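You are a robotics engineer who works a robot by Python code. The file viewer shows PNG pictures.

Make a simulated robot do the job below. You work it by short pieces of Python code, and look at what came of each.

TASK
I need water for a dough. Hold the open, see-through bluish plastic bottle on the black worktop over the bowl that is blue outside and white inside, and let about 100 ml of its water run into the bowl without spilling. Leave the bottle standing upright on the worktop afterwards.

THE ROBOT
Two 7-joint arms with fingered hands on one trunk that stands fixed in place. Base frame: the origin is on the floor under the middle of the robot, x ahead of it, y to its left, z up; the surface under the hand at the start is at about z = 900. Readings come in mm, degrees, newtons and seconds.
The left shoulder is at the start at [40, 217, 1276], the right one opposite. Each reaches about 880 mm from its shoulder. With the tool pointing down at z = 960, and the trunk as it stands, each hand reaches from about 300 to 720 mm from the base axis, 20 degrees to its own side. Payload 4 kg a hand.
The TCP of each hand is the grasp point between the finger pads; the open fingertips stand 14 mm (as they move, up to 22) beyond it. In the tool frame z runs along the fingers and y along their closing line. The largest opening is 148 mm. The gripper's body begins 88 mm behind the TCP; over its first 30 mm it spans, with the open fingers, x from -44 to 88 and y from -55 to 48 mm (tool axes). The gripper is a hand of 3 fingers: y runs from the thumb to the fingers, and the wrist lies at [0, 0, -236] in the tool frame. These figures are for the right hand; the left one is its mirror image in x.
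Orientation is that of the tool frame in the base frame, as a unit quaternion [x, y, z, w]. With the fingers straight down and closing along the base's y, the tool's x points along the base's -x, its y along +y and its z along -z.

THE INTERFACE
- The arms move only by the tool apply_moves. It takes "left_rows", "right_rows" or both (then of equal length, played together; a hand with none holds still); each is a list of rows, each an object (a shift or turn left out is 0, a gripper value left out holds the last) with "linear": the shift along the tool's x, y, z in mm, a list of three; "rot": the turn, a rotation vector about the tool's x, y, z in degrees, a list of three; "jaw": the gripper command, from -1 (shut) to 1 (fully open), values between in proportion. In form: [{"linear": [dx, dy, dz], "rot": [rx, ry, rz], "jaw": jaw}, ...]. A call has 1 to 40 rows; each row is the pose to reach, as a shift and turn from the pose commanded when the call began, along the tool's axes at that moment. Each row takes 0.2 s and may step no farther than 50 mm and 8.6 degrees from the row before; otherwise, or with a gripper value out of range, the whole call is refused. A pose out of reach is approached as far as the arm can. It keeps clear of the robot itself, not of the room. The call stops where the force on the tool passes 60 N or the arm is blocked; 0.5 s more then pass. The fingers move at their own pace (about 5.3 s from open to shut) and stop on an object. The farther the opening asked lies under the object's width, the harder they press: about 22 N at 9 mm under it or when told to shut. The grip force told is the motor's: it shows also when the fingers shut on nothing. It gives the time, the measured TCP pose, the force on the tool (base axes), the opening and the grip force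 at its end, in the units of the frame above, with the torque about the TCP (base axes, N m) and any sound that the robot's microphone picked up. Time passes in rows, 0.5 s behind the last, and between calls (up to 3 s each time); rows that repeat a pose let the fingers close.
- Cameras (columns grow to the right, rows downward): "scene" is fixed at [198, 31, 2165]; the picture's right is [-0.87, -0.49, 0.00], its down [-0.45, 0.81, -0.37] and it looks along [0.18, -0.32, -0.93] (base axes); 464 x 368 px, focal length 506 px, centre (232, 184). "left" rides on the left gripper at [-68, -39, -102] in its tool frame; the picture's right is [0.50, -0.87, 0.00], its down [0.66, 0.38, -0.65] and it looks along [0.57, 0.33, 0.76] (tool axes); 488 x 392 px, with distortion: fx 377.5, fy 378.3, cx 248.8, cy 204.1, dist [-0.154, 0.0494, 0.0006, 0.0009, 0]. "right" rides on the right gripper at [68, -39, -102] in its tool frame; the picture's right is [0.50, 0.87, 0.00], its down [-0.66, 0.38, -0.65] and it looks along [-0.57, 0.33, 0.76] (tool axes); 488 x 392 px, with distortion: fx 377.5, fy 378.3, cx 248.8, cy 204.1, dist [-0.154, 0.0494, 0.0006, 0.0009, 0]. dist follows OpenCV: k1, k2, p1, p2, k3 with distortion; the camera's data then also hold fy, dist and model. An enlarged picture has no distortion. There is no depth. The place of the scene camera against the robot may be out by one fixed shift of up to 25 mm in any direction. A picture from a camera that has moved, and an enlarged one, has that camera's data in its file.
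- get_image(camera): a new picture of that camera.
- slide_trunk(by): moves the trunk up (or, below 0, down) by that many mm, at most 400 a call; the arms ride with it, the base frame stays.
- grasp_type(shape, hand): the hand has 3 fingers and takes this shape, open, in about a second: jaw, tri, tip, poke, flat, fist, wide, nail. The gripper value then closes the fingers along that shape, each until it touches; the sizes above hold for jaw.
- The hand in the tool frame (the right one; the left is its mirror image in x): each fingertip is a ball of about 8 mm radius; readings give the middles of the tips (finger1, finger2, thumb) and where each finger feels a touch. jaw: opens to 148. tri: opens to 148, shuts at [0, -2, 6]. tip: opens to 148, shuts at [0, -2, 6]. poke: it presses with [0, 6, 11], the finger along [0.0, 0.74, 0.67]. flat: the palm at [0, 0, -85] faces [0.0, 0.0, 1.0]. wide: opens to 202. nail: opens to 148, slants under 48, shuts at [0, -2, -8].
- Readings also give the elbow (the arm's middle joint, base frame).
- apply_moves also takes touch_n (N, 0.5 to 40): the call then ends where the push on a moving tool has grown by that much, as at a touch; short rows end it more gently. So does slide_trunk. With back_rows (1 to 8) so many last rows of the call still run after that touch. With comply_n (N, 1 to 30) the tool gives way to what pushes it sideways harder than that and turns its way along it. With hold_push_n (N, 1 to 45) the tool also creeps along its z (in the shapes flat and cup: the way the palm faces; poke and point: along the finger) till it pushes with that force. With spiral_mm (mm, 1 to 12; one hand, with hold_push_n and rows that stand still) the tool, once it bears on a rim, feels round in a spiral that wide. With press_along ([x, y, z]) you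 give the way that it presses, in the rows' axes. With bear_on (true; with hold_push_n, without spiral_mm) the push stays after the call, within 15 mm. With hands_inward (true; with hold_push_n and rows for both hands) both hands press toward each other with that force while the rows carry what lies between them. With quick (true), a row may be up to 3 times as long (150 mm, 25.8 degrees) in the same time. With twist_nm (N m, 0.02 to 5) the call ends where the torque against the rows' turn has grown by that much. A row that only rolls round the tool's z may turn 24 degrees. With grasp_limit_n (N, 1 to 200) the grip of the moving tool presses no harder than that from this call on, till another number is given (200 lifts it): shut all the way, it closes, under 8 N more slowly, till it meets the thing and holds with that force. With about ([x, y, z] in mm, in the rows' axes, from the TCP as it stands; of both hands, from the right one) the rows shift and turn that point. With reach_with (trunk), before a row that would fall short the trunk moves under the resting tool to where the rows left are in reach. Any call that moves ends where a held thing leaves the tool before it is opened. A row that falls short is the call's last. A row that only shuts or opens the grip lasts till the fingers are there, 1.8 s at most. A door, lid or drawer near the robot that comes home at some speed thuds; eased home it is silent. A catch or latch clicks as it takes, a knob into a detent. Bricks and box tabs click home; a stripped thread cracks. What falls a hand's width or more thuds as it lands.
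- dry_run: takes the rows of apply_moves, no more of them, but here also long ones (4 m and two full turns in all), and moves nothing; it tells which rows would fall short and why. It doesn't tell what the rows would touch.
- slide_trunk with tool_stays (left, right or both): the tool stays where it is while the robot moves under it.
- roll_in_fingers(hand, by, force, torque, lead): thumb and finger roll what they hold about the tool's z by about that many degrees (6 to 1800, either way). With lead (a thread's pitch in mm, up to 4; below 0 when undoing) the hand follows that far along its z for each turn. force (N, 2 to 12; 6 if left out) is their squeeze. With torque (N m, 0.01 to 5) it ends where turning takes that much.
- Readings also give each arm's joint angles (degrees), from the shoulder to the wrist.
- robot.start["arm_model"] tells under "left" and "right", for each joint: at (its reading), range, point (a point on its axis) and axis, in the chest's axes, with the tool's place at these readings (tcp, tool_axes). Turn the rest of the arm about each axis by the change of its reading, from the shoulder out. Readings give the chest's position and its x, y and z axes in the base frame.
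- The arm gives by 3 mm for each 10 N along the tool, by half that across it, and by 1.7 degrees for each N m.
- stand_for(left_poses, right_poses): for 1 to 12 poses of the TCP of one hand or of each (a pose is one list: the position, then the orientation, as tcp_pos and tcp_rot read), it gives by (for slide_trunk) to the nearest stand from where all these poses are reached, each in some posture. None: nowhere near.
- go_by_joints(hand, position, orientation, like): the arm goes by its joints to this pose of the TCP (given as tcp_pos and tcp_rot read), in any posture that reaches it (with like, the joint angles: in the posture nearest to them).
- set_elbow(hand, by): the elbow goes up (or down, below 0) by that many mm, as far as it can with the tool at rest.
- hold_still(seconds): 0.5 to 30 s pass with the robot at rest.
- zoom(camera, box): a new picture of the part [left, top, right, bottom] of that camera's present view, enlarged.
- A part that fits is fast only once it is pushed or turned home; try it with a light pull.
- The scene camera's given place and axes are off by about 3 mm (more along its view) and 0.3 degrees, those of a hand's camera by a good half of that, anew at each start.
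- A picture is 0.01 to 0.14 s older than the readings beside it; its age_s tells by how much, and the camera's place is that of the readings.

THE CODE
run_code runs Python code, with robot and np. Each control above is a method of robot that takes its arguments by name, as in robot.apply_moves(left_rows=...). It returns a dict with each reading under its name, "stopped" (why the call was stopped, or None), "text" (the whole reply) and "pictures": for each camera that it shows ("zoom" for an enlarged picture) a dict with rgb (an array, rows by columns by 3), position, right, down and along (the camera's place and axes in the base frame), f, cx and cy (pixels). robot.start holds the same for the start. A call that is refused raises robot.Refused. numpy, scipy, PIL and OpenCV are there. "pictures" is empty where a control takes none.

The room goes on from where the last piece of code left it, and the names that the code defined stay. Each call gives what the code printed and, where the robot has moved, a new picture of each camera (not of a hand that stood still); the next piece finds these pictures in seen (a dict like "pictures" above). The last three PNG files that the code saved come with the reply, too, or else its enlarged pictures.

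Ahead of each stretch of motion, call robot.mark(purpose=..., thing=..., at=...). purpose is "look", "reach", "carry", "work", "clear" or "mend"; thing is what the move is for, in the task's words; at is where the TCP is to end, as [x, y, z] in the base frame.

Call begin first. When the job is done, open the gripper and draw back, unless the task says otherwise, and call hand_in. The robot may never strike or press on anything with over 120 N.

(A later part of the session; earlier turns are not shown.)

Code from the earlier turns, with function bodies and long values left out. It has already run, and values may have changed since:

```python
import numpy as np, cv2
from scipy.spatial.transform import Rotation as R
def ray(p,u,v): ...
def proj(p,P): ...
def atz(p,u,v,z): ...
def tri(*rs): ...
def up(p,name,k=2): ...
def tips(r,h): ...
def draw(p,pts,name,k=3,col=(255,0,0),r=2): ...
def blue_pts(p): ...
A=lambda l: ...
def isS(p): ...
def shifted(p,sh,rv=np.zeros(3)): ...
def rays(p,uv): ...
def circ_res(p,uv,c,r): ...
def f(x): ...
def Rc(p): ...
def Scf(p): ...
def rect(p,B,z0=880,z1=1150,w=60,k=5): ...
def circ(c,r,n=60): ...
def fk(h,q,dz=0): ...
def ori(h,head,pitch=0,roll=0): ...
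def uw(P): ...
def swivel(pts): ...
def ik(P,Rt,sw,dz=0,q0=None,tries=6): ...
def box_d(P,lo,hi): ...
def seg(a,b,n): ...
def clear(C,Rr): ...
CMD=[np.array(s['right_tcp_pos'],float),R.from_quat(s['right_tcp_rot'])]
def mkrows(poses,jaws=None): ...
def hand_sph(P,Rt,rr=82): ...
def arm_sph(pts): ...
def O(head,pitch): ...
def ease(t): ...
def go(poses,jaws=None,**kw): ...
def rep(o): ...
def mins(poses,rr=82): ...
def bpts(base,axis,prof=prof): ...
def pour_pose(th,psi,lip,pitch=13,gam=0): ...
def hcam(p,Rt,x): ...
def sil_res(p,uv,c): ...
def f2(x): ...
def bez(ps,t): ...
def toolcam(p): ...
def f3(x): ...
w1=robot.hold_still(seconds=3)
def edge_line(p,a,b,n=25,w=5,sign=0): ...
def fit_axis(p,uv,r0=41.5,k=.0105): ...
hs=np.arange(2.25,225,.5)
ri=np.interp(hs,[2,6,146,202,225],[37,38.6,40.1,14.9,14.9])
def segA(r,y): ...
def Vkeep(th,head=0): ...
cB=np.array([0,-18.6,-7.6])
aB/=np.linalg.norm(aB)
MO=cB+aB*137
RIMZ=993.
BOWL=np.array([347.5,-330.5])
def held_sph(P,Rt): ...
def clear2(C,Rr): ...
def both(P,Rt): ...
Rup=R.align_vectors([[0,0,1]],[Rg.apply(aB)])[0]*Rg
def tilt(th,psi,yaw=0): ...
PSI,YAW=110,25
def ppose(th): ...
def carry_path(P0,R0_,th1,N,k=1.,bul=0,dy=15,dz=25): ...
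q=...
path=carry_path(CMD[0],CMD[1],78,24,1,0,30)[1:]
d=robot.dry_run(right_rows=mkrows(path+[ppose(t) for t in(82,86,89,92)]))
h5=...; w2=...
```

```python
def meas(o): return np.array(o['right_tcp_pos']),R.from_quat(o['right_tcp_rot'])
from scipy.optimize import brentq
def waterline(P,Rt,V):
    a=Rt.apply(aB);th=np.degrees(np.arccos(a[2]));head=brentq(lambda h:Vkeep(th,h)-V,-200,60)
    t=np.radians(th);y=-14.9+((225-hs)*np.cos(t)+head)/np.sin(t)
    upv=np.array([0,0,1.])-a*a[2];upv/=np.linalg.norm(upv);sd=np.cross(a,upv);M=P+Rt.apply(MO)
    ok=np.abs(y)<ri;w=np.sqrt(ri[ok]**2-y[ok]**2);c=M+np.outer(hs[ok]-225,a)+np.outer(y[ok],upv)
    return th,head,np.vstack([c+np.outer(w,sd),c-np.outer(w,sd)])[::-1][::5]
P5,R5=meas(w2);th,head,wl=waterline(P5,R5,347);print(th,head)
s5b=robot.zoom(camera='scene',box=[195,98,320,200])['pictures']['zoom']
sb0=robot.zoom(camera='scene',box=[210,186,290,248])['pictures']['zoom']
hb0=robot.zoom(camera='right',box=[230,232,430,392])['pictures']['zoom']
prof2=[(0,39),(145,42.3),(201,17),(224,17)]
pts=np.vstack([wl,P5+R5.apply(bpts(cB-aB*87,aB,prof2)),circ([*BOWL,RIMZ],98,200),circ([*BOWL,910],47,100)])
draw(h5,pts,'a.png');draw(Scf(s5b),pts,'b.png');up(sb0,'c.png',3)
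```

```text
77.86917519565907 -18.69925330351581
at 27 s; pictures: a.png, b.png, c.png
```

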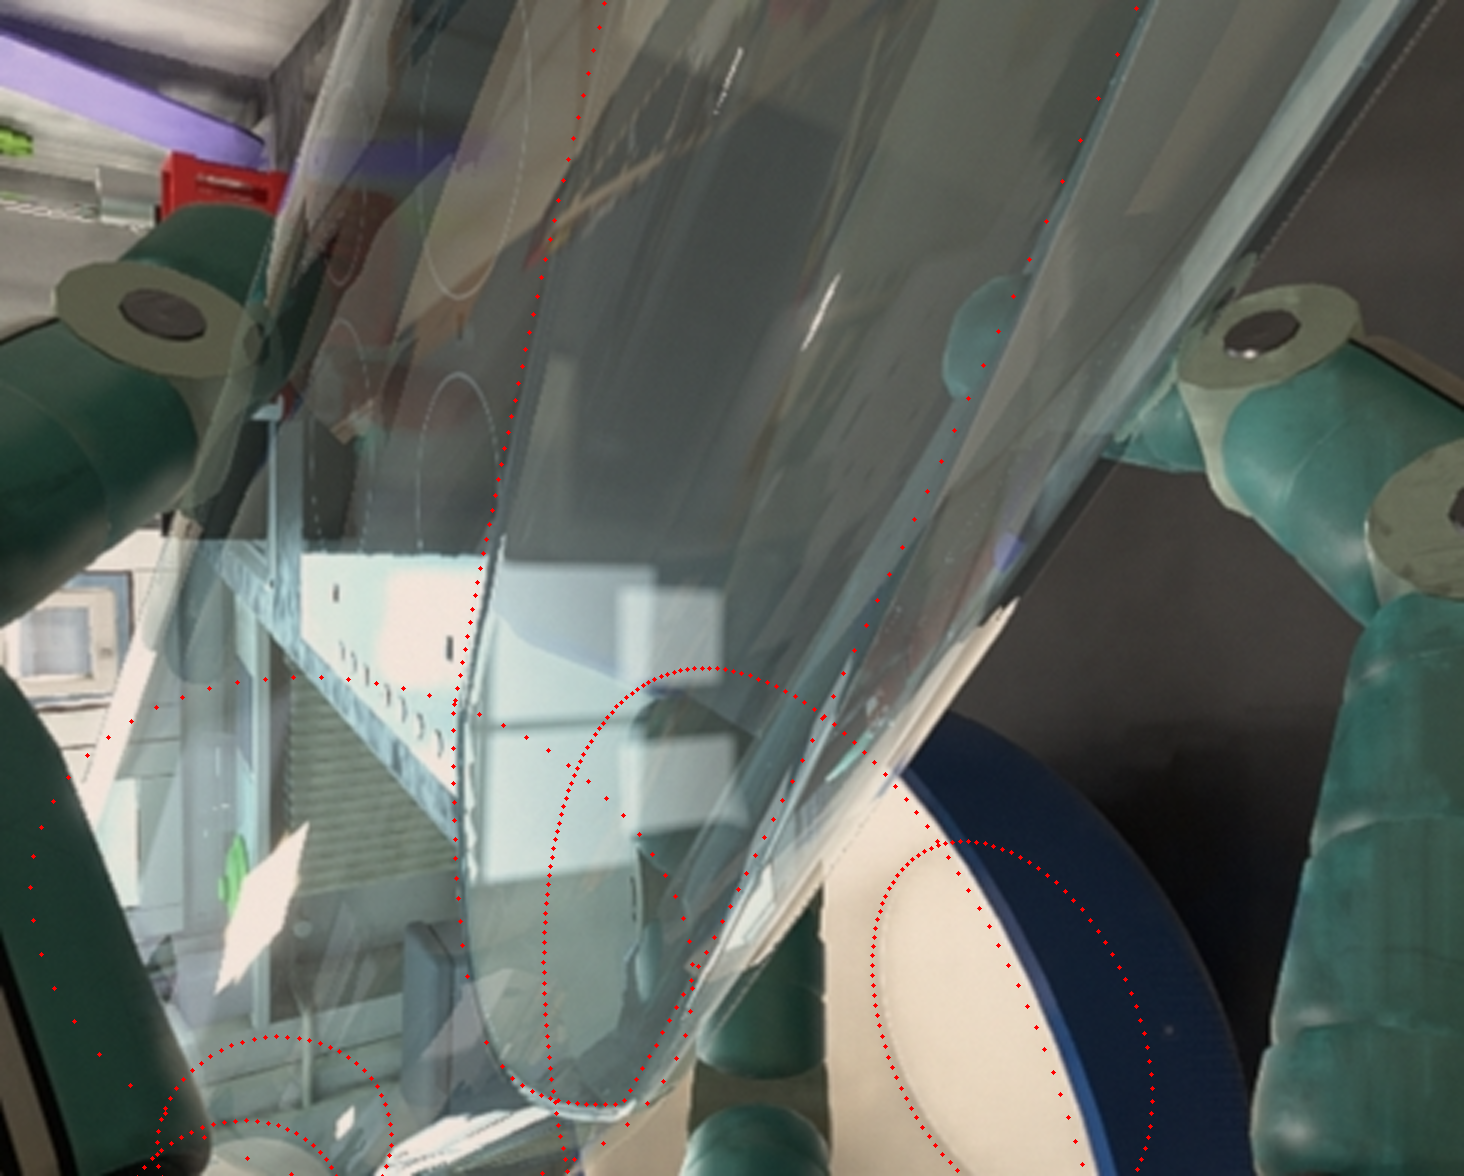

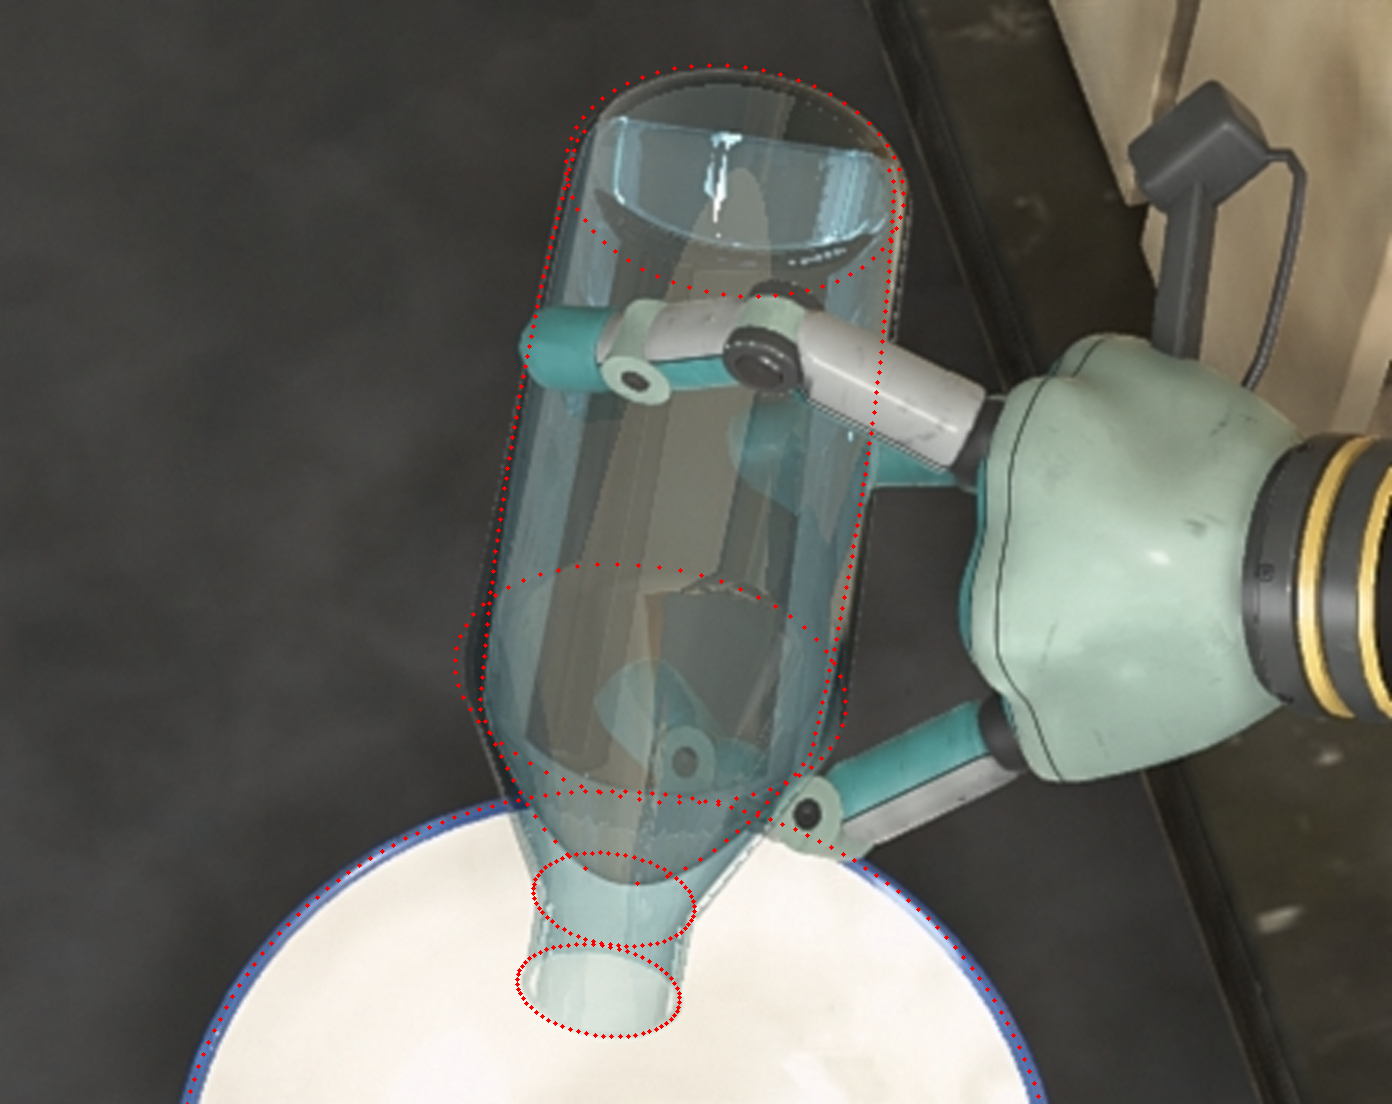

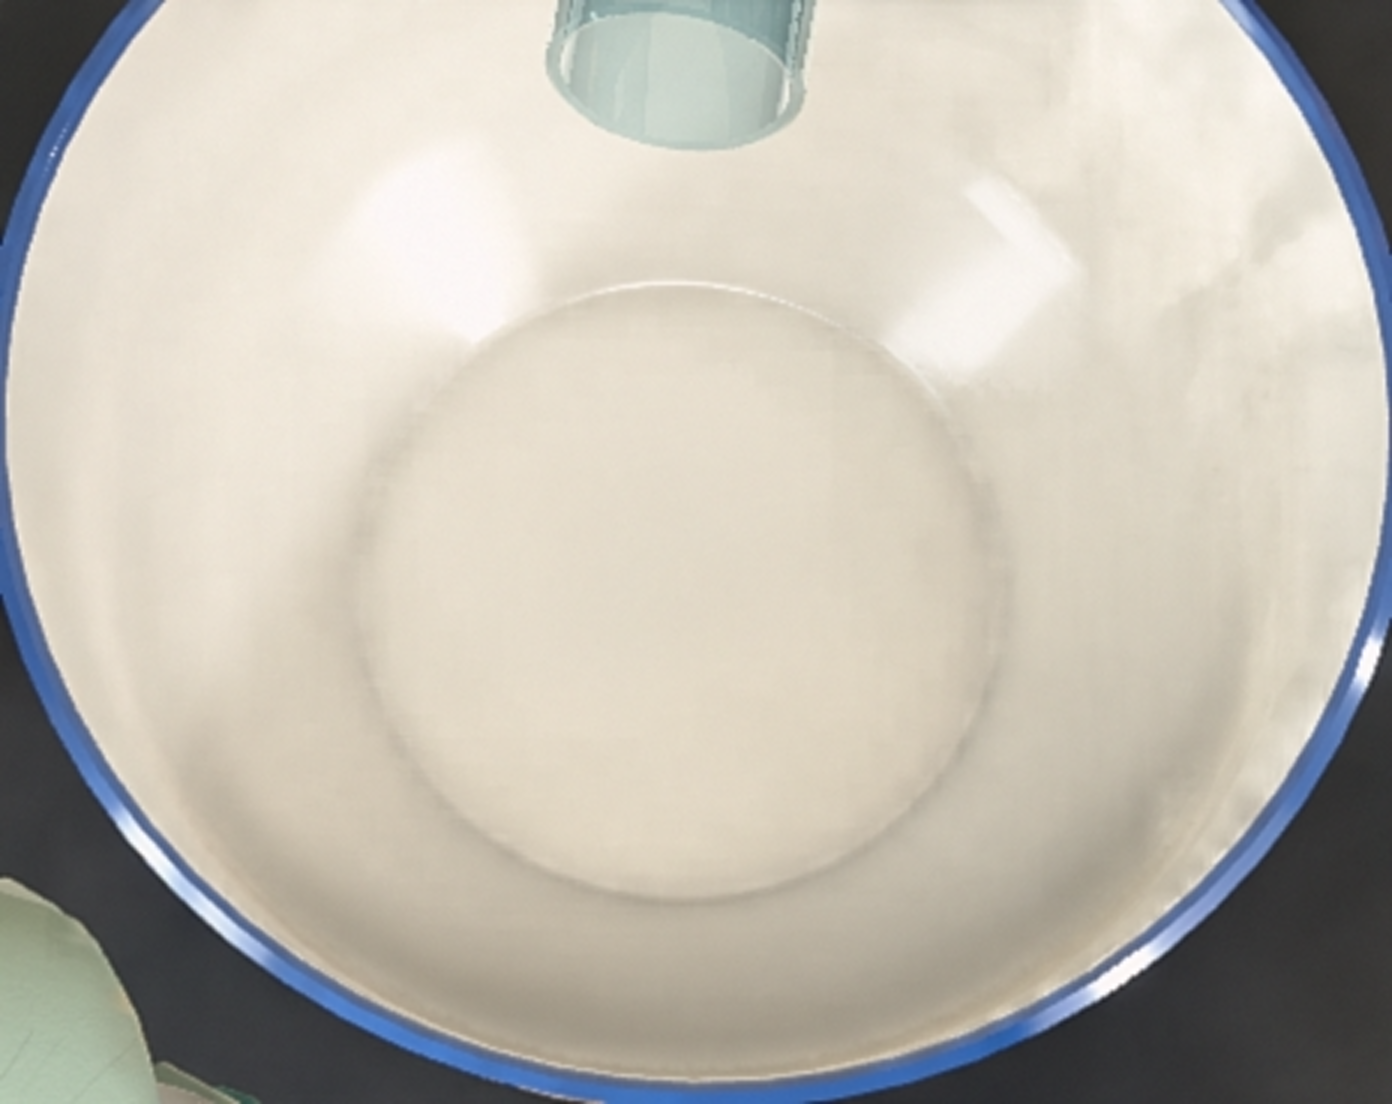

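```python
def ppose(th):
    k=ease(np.clip((th-78)/7,0,1));Rt=tilt(th,PSI,YAW)
    M=np.array([358-7*k,-338+8*k,1067+max(89-th,0)*1.9]);return M-Rt.apply(MO),Rt
ths=[78.6,80,81.8,83.5,85,86.1,87,87.7,88.2,88.5]
path=[ppose(t) for t in ths];print([(a['bowl'],b['bowl']) for a,b in (both(*p) for p in path)])
robot.mark(purpose='work',thing='water from the bottle into the bowl',at=[float(v) for v in path[-1][0]])
o=go(path);rep(o)
sA=robot.zoom(camera='scene',box=[175,100,335,250])['pictures']['zoom']
for i in range(2):
    w=robot.hold_still(seconds=2);print(w['t'],w['right_mean force'],w.get('sound'))
w3=w
h6=robot.zoom(camera='right',box=[0,0,488,392])['pictures']['zoom']
sb1=robot.zoom(camera='scene',box=[210,186,290,248])['pictures']['zoom']
P6,R6=meas(w3);th,head,wl=waterline(P6,R6,280);print(th,head)
up(sA,'a.png',3);draw(h6,wl,'b.png');up(sb1,'c.png',3)
```

```text
[(15, 31), (15, 30), (14, 29), (13, 29), (13, 29), (13, 29), (13, 29), (13, 29), (12, 29), (12, 28)]
t: 29.9
right_tcp_pos: [398.0, -462.3, 1041.9]
right_tcp_rot: [0.646, -0.54, 0.379, -0.383]
right_contact_force: [-0.4, 0.9, -4.1]
right_wrist_torque: [-0.02, 0.02, 0.02]
right_grip_width: 80.6
right_grasp_force: 22.3
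right_shape: jaw
right_fingertips: [[33.8, 31.5, 5.4], [-28.4, 26.3, 4.5], [0.3, -57.6, 4.7]]
right_touch: [[34.0, 26.1, 5.3], [-28.8, 23.2, 1.0], [-0.8, -53.1, 0.9]]
right_joint angles: [-46.5, 53.0, 40.8, 132.1, -140.8, 39.1, 1.1]
right_elbow: [-93.7, -519.5, 1119.9]
right joints allow a turn about the tool's z of: [250.0, -210.0]
trunk travel left (down, up): [-446.0, 60.0]
chest position: [3.9, -2.9, 1274.9]
chest axes: [[1.0, 0.0, -0.0028], [0.0, 1.0, 0.0025], [0.0028, -0.0025, 1.0]]
err [ 0.8 -2.1 -2.4] [-0.29, 0.06, -0.06]
32.5 [0.05, -0.16, -4.31] None
34.7 [0.04, 0.12, -4.25] None
88.56456806917618 1.6665339064481082
at 36 s; pictures: scene, right, a.png, b.png, c.png
```

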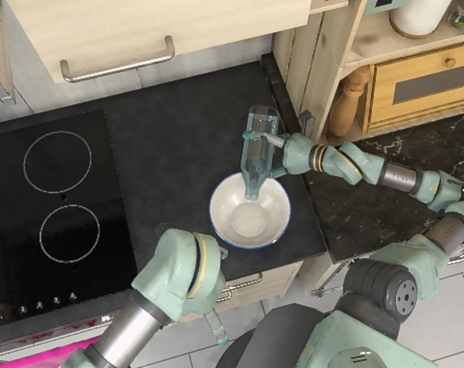

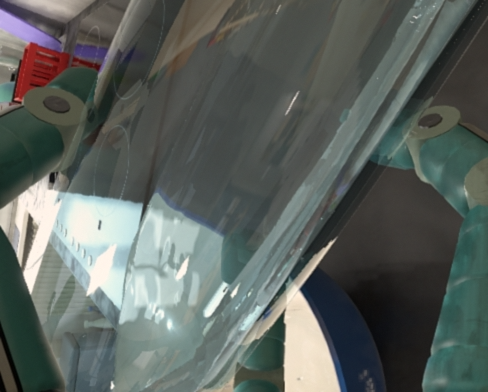

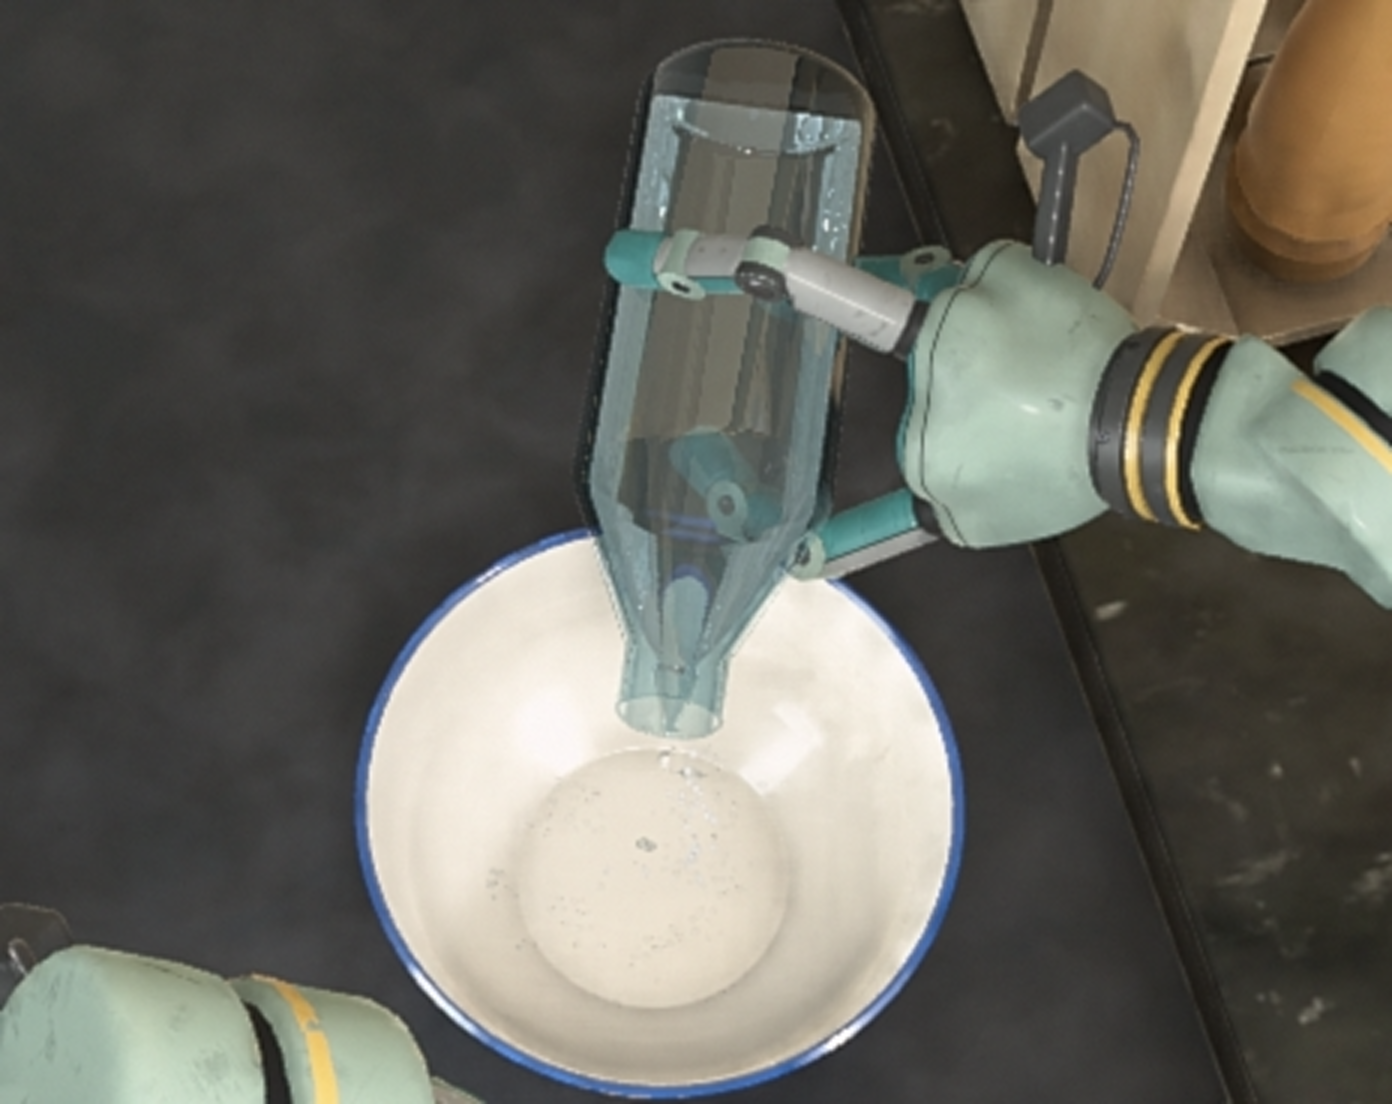

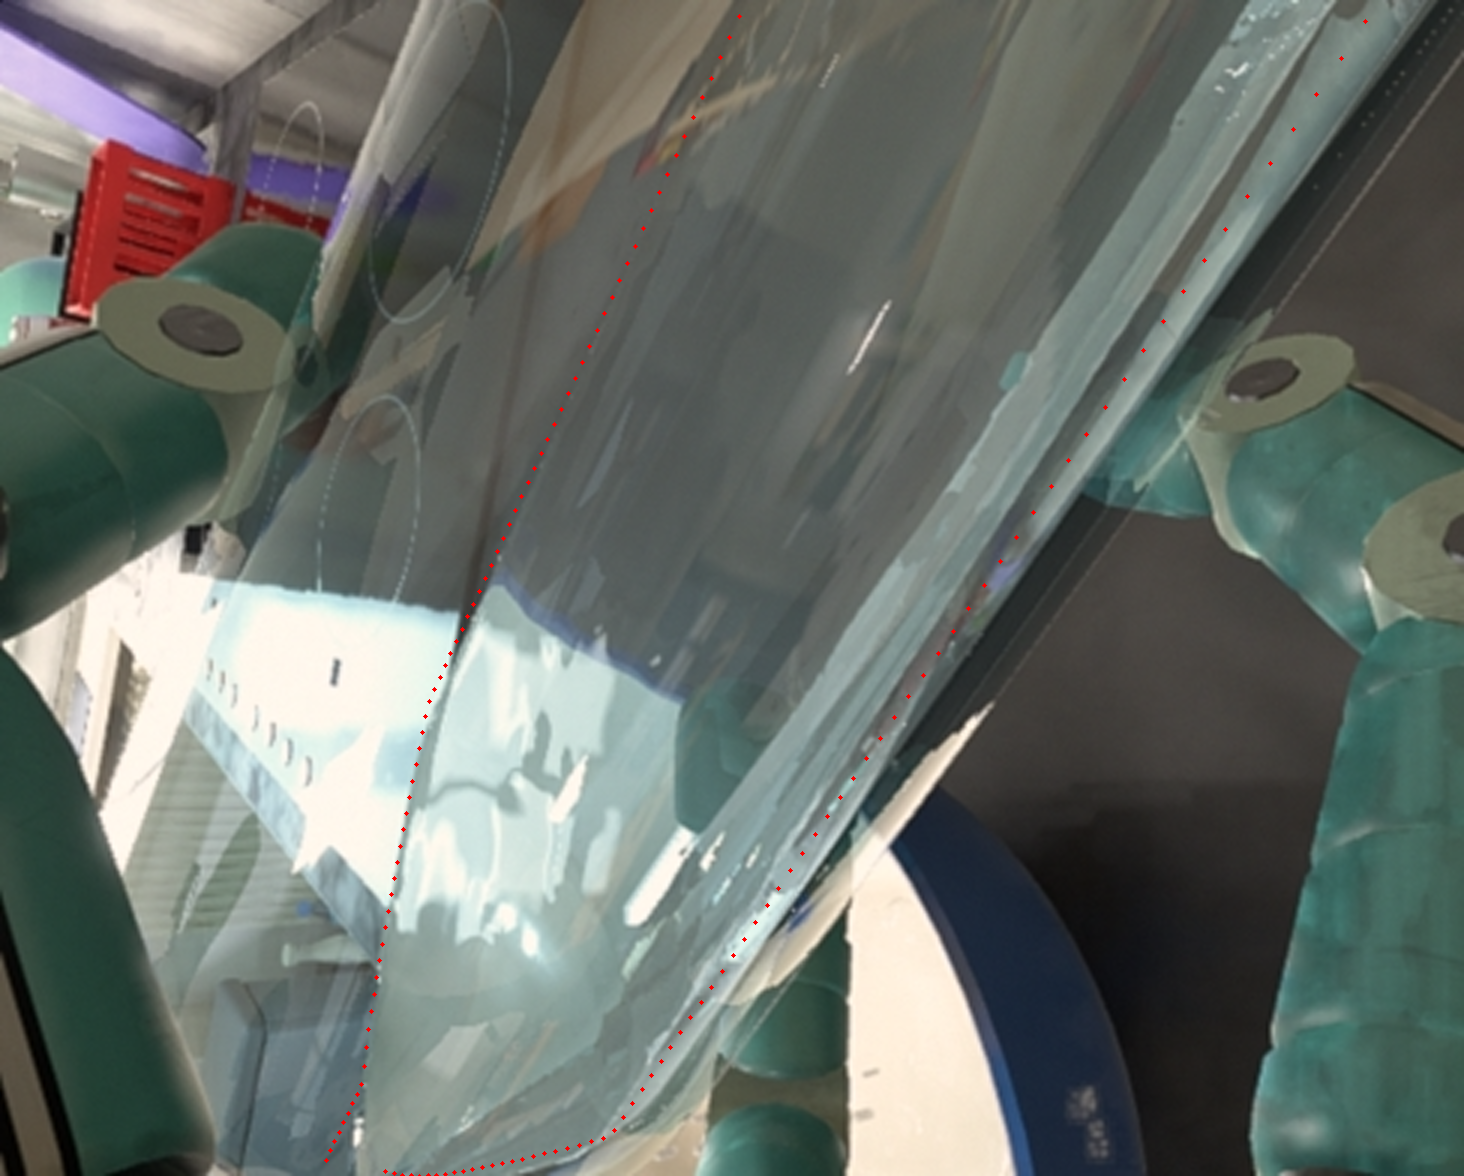

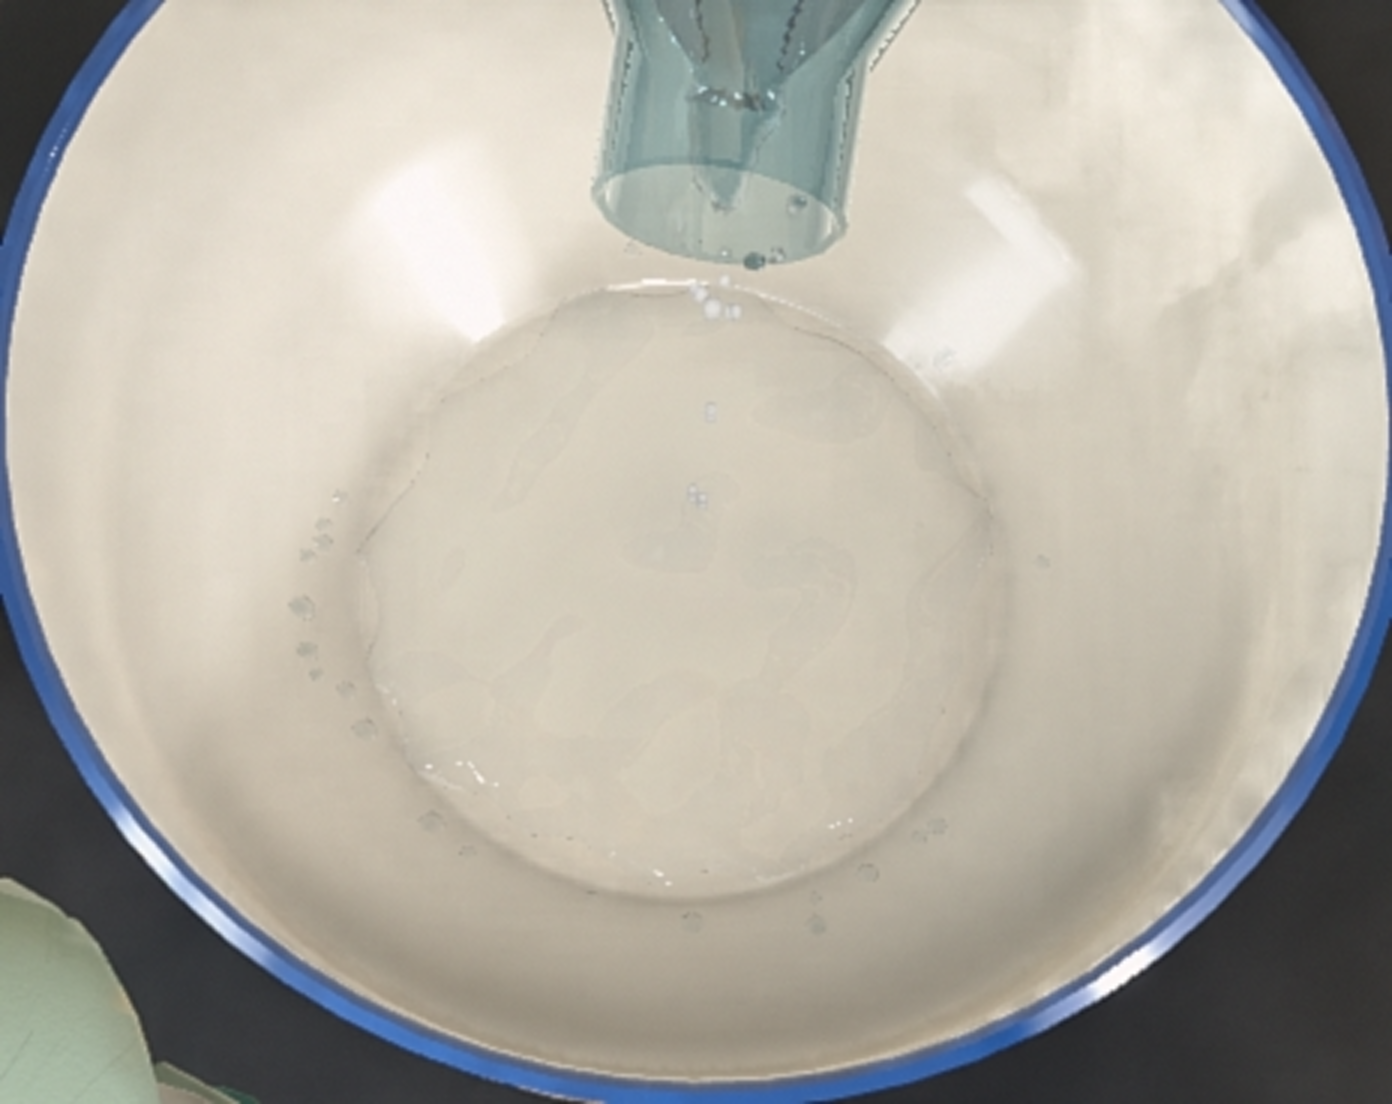

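```python
rep(w3)
f5=fit_axis(h5,A([(351,0),(310,112),(275,215),(168,520),(125,650),(85,775),(1447,0),(1345,135),(1255,255),(1100,470),(1018,600),(890,785),(830,865)]));print(f5)
f6=fit_axis(h6,A([(418,0),(372,115),(328,225),(208,530),(160,655),(113,790),(1462,58),(1370,183),(1272,315),(1110,540),(994,705),(890,850),(852,900)]));print(f6)
cB0,aB0=cB.copy(),aB.copy()
def setaxis(fx):
    global cB,aB,MOx
    cB=fx[0];aB=fx[1];MOx=cB+aB*137
def waterline(P,Rt,V,step=5):
    a=Rt.apply(aB);th=np.degrees(np.arccos(a[2]));head=brentq(lambda h:Vkeep(th,h)-V,-200,60)
    t=np.radians(th);y=-14.9+((225-hs)*np.cos(t)+head)/np.sin(t)
    upv=np.array([0,0,1.])-a*a[2];upv/=np.linalg.norm(upv);sd=np.cross(a,upv);M=P+Rt.apply(MOx)
    ok=np.abs(y)<ri;w=np.sqrt(ri[ok]**2-y[ok]**2);c=M+np.outer(hs[ok]-225,a)+np.outer(y[ok],upv)
    return th,head,np.vstack([c+np.outer(w,sd),c-np.outer(w,sd)])[::-1][::step]
def fitV(p,Rt,uv):
    def f(x):
        wl=Rt.inv().apply(waterline(np.zeros(3),Rt,x,1)[2]);pp=proj(toolcam(p),wl)
        return np.mean([np.min(np.linalg.norm(pp-w,axis=1))**2 for w in uv])
    Vs=np.arange(180,400,2.);e=[f(v) for v in Vs];v=Vs[np.argmin(e)];return v,np.sqrt(min(e)),waterline(np.zeros(3),Rt,v)[:2]
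setaxis(f5);print(fitV(h5,R5,A([(1152,0),(1090,140),(1035,270),(960,440),(855,660),(548,300),(500,540),(470,710),(468,900),(500,1060)])))
setaxis(f6);print(fitV(h6,R6,A([(1332,0),(1200,215),(1060,440),(920,660),(500,560),(455,660),(415,790),(392,910),(365,1080)])))
th,head,wl=waterline(P6,R6,325);print(th,head)
draw(h6,wl,'b.png')
```

```text
t: 34.7
right_tcp_pos: [397.9, -462.4, 1041.8]
right_tcp_rot: [0.646, -0.541, 0.378, -0.384]
right_contact_force: [0.3, -0.6, -4.0]
right_mean force: [0.04, 0.12, -4.25]
right_wrist_torque: [-0.02, 0.01, 0.02]
right_grip_width: 80.6
right_grasp_force: 21.9
right_shape: jaw
right_fingertips: [[33.8, 31.5, 5.4], [-28.4, 26.3, 4.5], [0.3, -57.6, 4.7]]
right_touch: [[33.7, 26.1, 4.5], [-29.2, 22.5, 0.5], [0.1, -53.1, 0.9]]
right_joint angles: [-46.5, 53.0, 40.8, 132.0, -140.7, 39.1, 1.0]
right_elbow: [-93.7, -519.5, 1119.9]
trunk travel left (down, up): [-446.0, 60.0]
chest position: [3.9, -2.9, 1274.9]
chest axes: [[1.0, 0.0, -0.0028], [0.0, 1.0, 0.0025], [0.0028, -0.0025, 1.0]]
err [ 0.7 -2.2 -2.5] [-0.11, 0.12, -0.05]
(array([  0. , -18.4,  -8. ]), array([-1. ,  0. , -0.2]), [0.25, -13.95], np.float64(0.2679453642000902))
(array([  0. , -14.3,  -9.3]), array([-1. , -0. , -0.3]), [-0.61, -15.53], np.float64(0.15100120992902294))
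(np.float64(354.0), np.float64(1.5370481430239153), (np.float64(77.78184351194545), -18.370414950412002))
(np.float64(368.0), np.float64(6.179372396093225), (np.float64(87.05700092091625), 4.387232623393123))
87.05700092091625 1.4322177878043116
at 36 s; pictures: b.png
```

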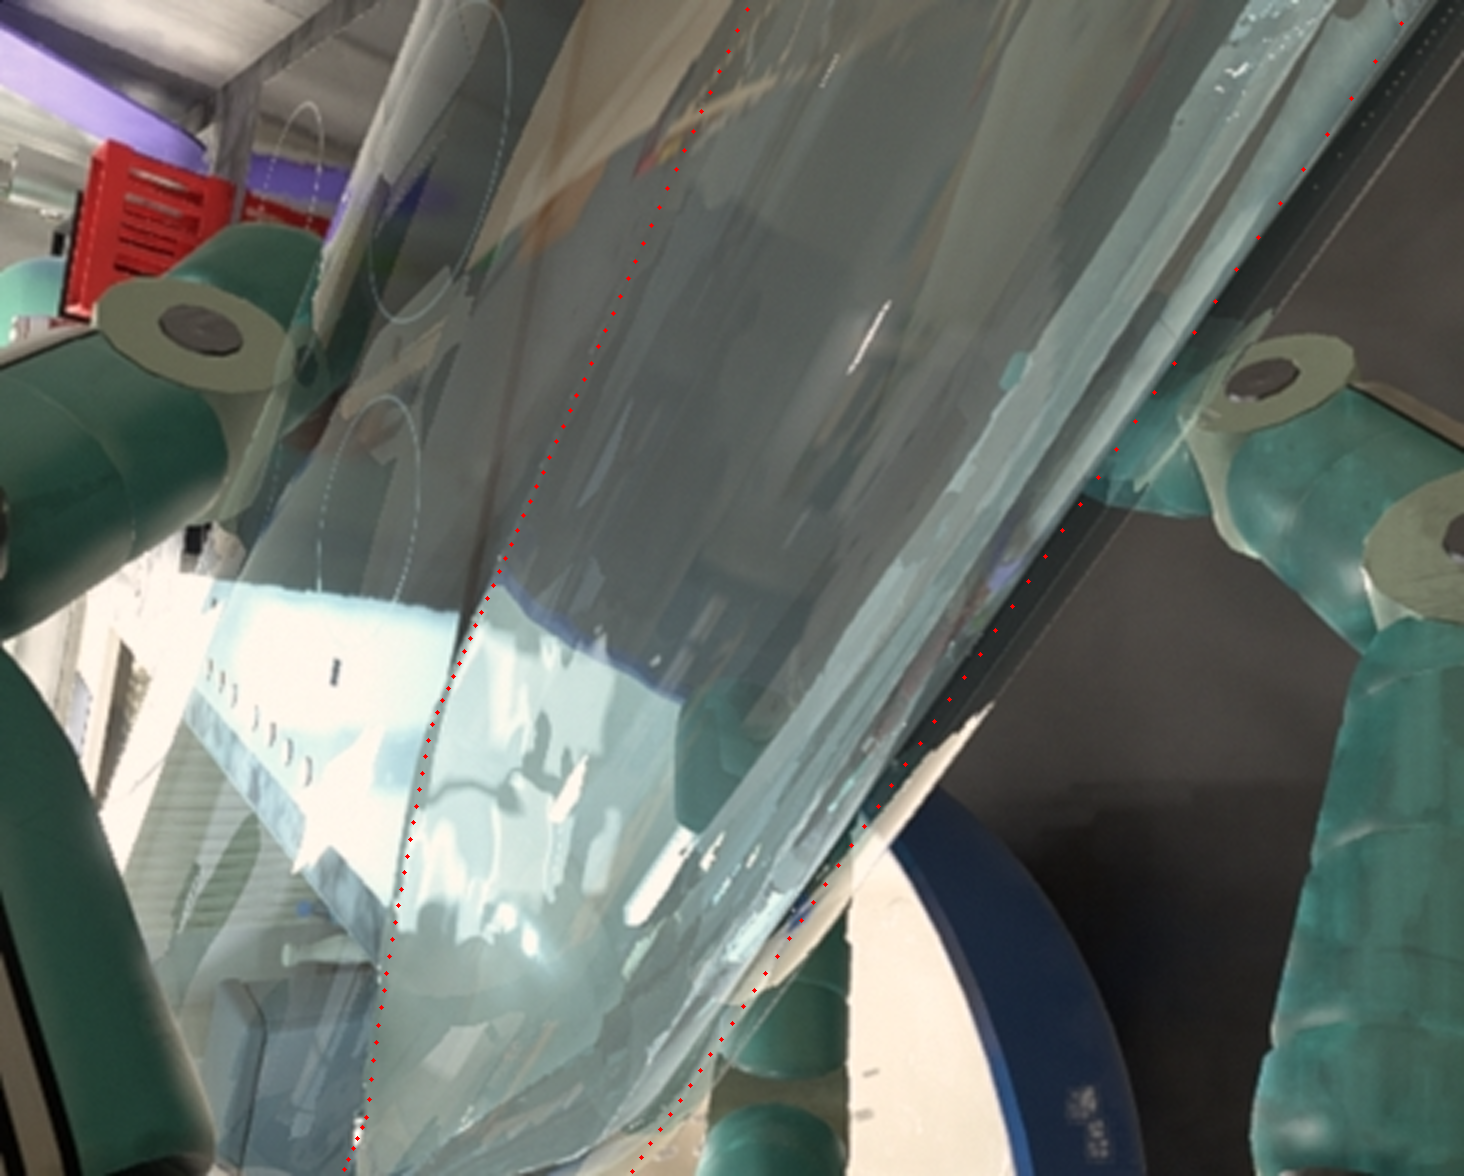

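```python
path=[ppose(t) for t in(88.9,89.6,90.3,90.9,91.3)]
robot.mark(purpose='work',thing='water from the bottle into the bowl',at=[float(v) for v in path[-1][0]])
o=go(path);print(o['t'],o['right_fingertips'],o['stopped'])
WL=[];back=False
for i in range(4):
    w=robot.hold_still(seconds=2);ml=(w['right_mean force'][2]+4.36)/9.81*1000;WL.append((w['t'],ml))
    print(w['t'],w['right_mean force'],round(ml),w['right_fingertips'],round(waterline(*meas(w),300)[0],2))
    if i==0: sA=robot.zoom(camera='scene',box=[175,100,335,250])['pictures']['zoom']
    if ml>112 or (i>0 and (ml+WL[-2][1])/2>96):
        o=go([ppose(t) for t in(90,87.5,84.5,81.5,79,78)]);back=True;print('tilted back');break
w4=w
h7=robot.zoom(camera='right',box=[0,0,488,392])['pictures']['zoom']
sb2=robot.zoom(camera='scene',box=[210,186,290,248])['pictures']['zoom']
up(sA,'a.png',3);up(h7,'b.png',3);up(sb2,'c.png',3)
```

```text
37.7 [[33.8, 31.5, 5.4], [-28.4, 26.3, 4.5], [0.3, -57.6, 4.7]] None
39.9 [0.08, 0.01, -4.07] 30 [[33.8, 31.5, 5.4], [-28.4, 26.3, 4.5], [0.3, -57.6, 4.7]] 89.73
42.5 [-0.02, -0.07, -3.65] 72 [[33.8, 31.5, 5.4], [-28.4, 26.3, 4.5], [0.3, -57.6, 4.7]] 89.73
44.7 [-0.1, 0.06, -3.29] 109 [[33.8, 31.5, 5.4], [-28.4, 26.3, 4.5], [0.3, -57.6, 4.7]] 89.73
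47.0 [0.1, 0.18, -3.51] 87 [[33.8, 31.5, 5.4], [-28.4, 26.3, 4.5], [0.3, -57.6, 4.7]] 89.73
tilted back
at 49 s; pictures: scene, right, a.png, b.png, c.png
```

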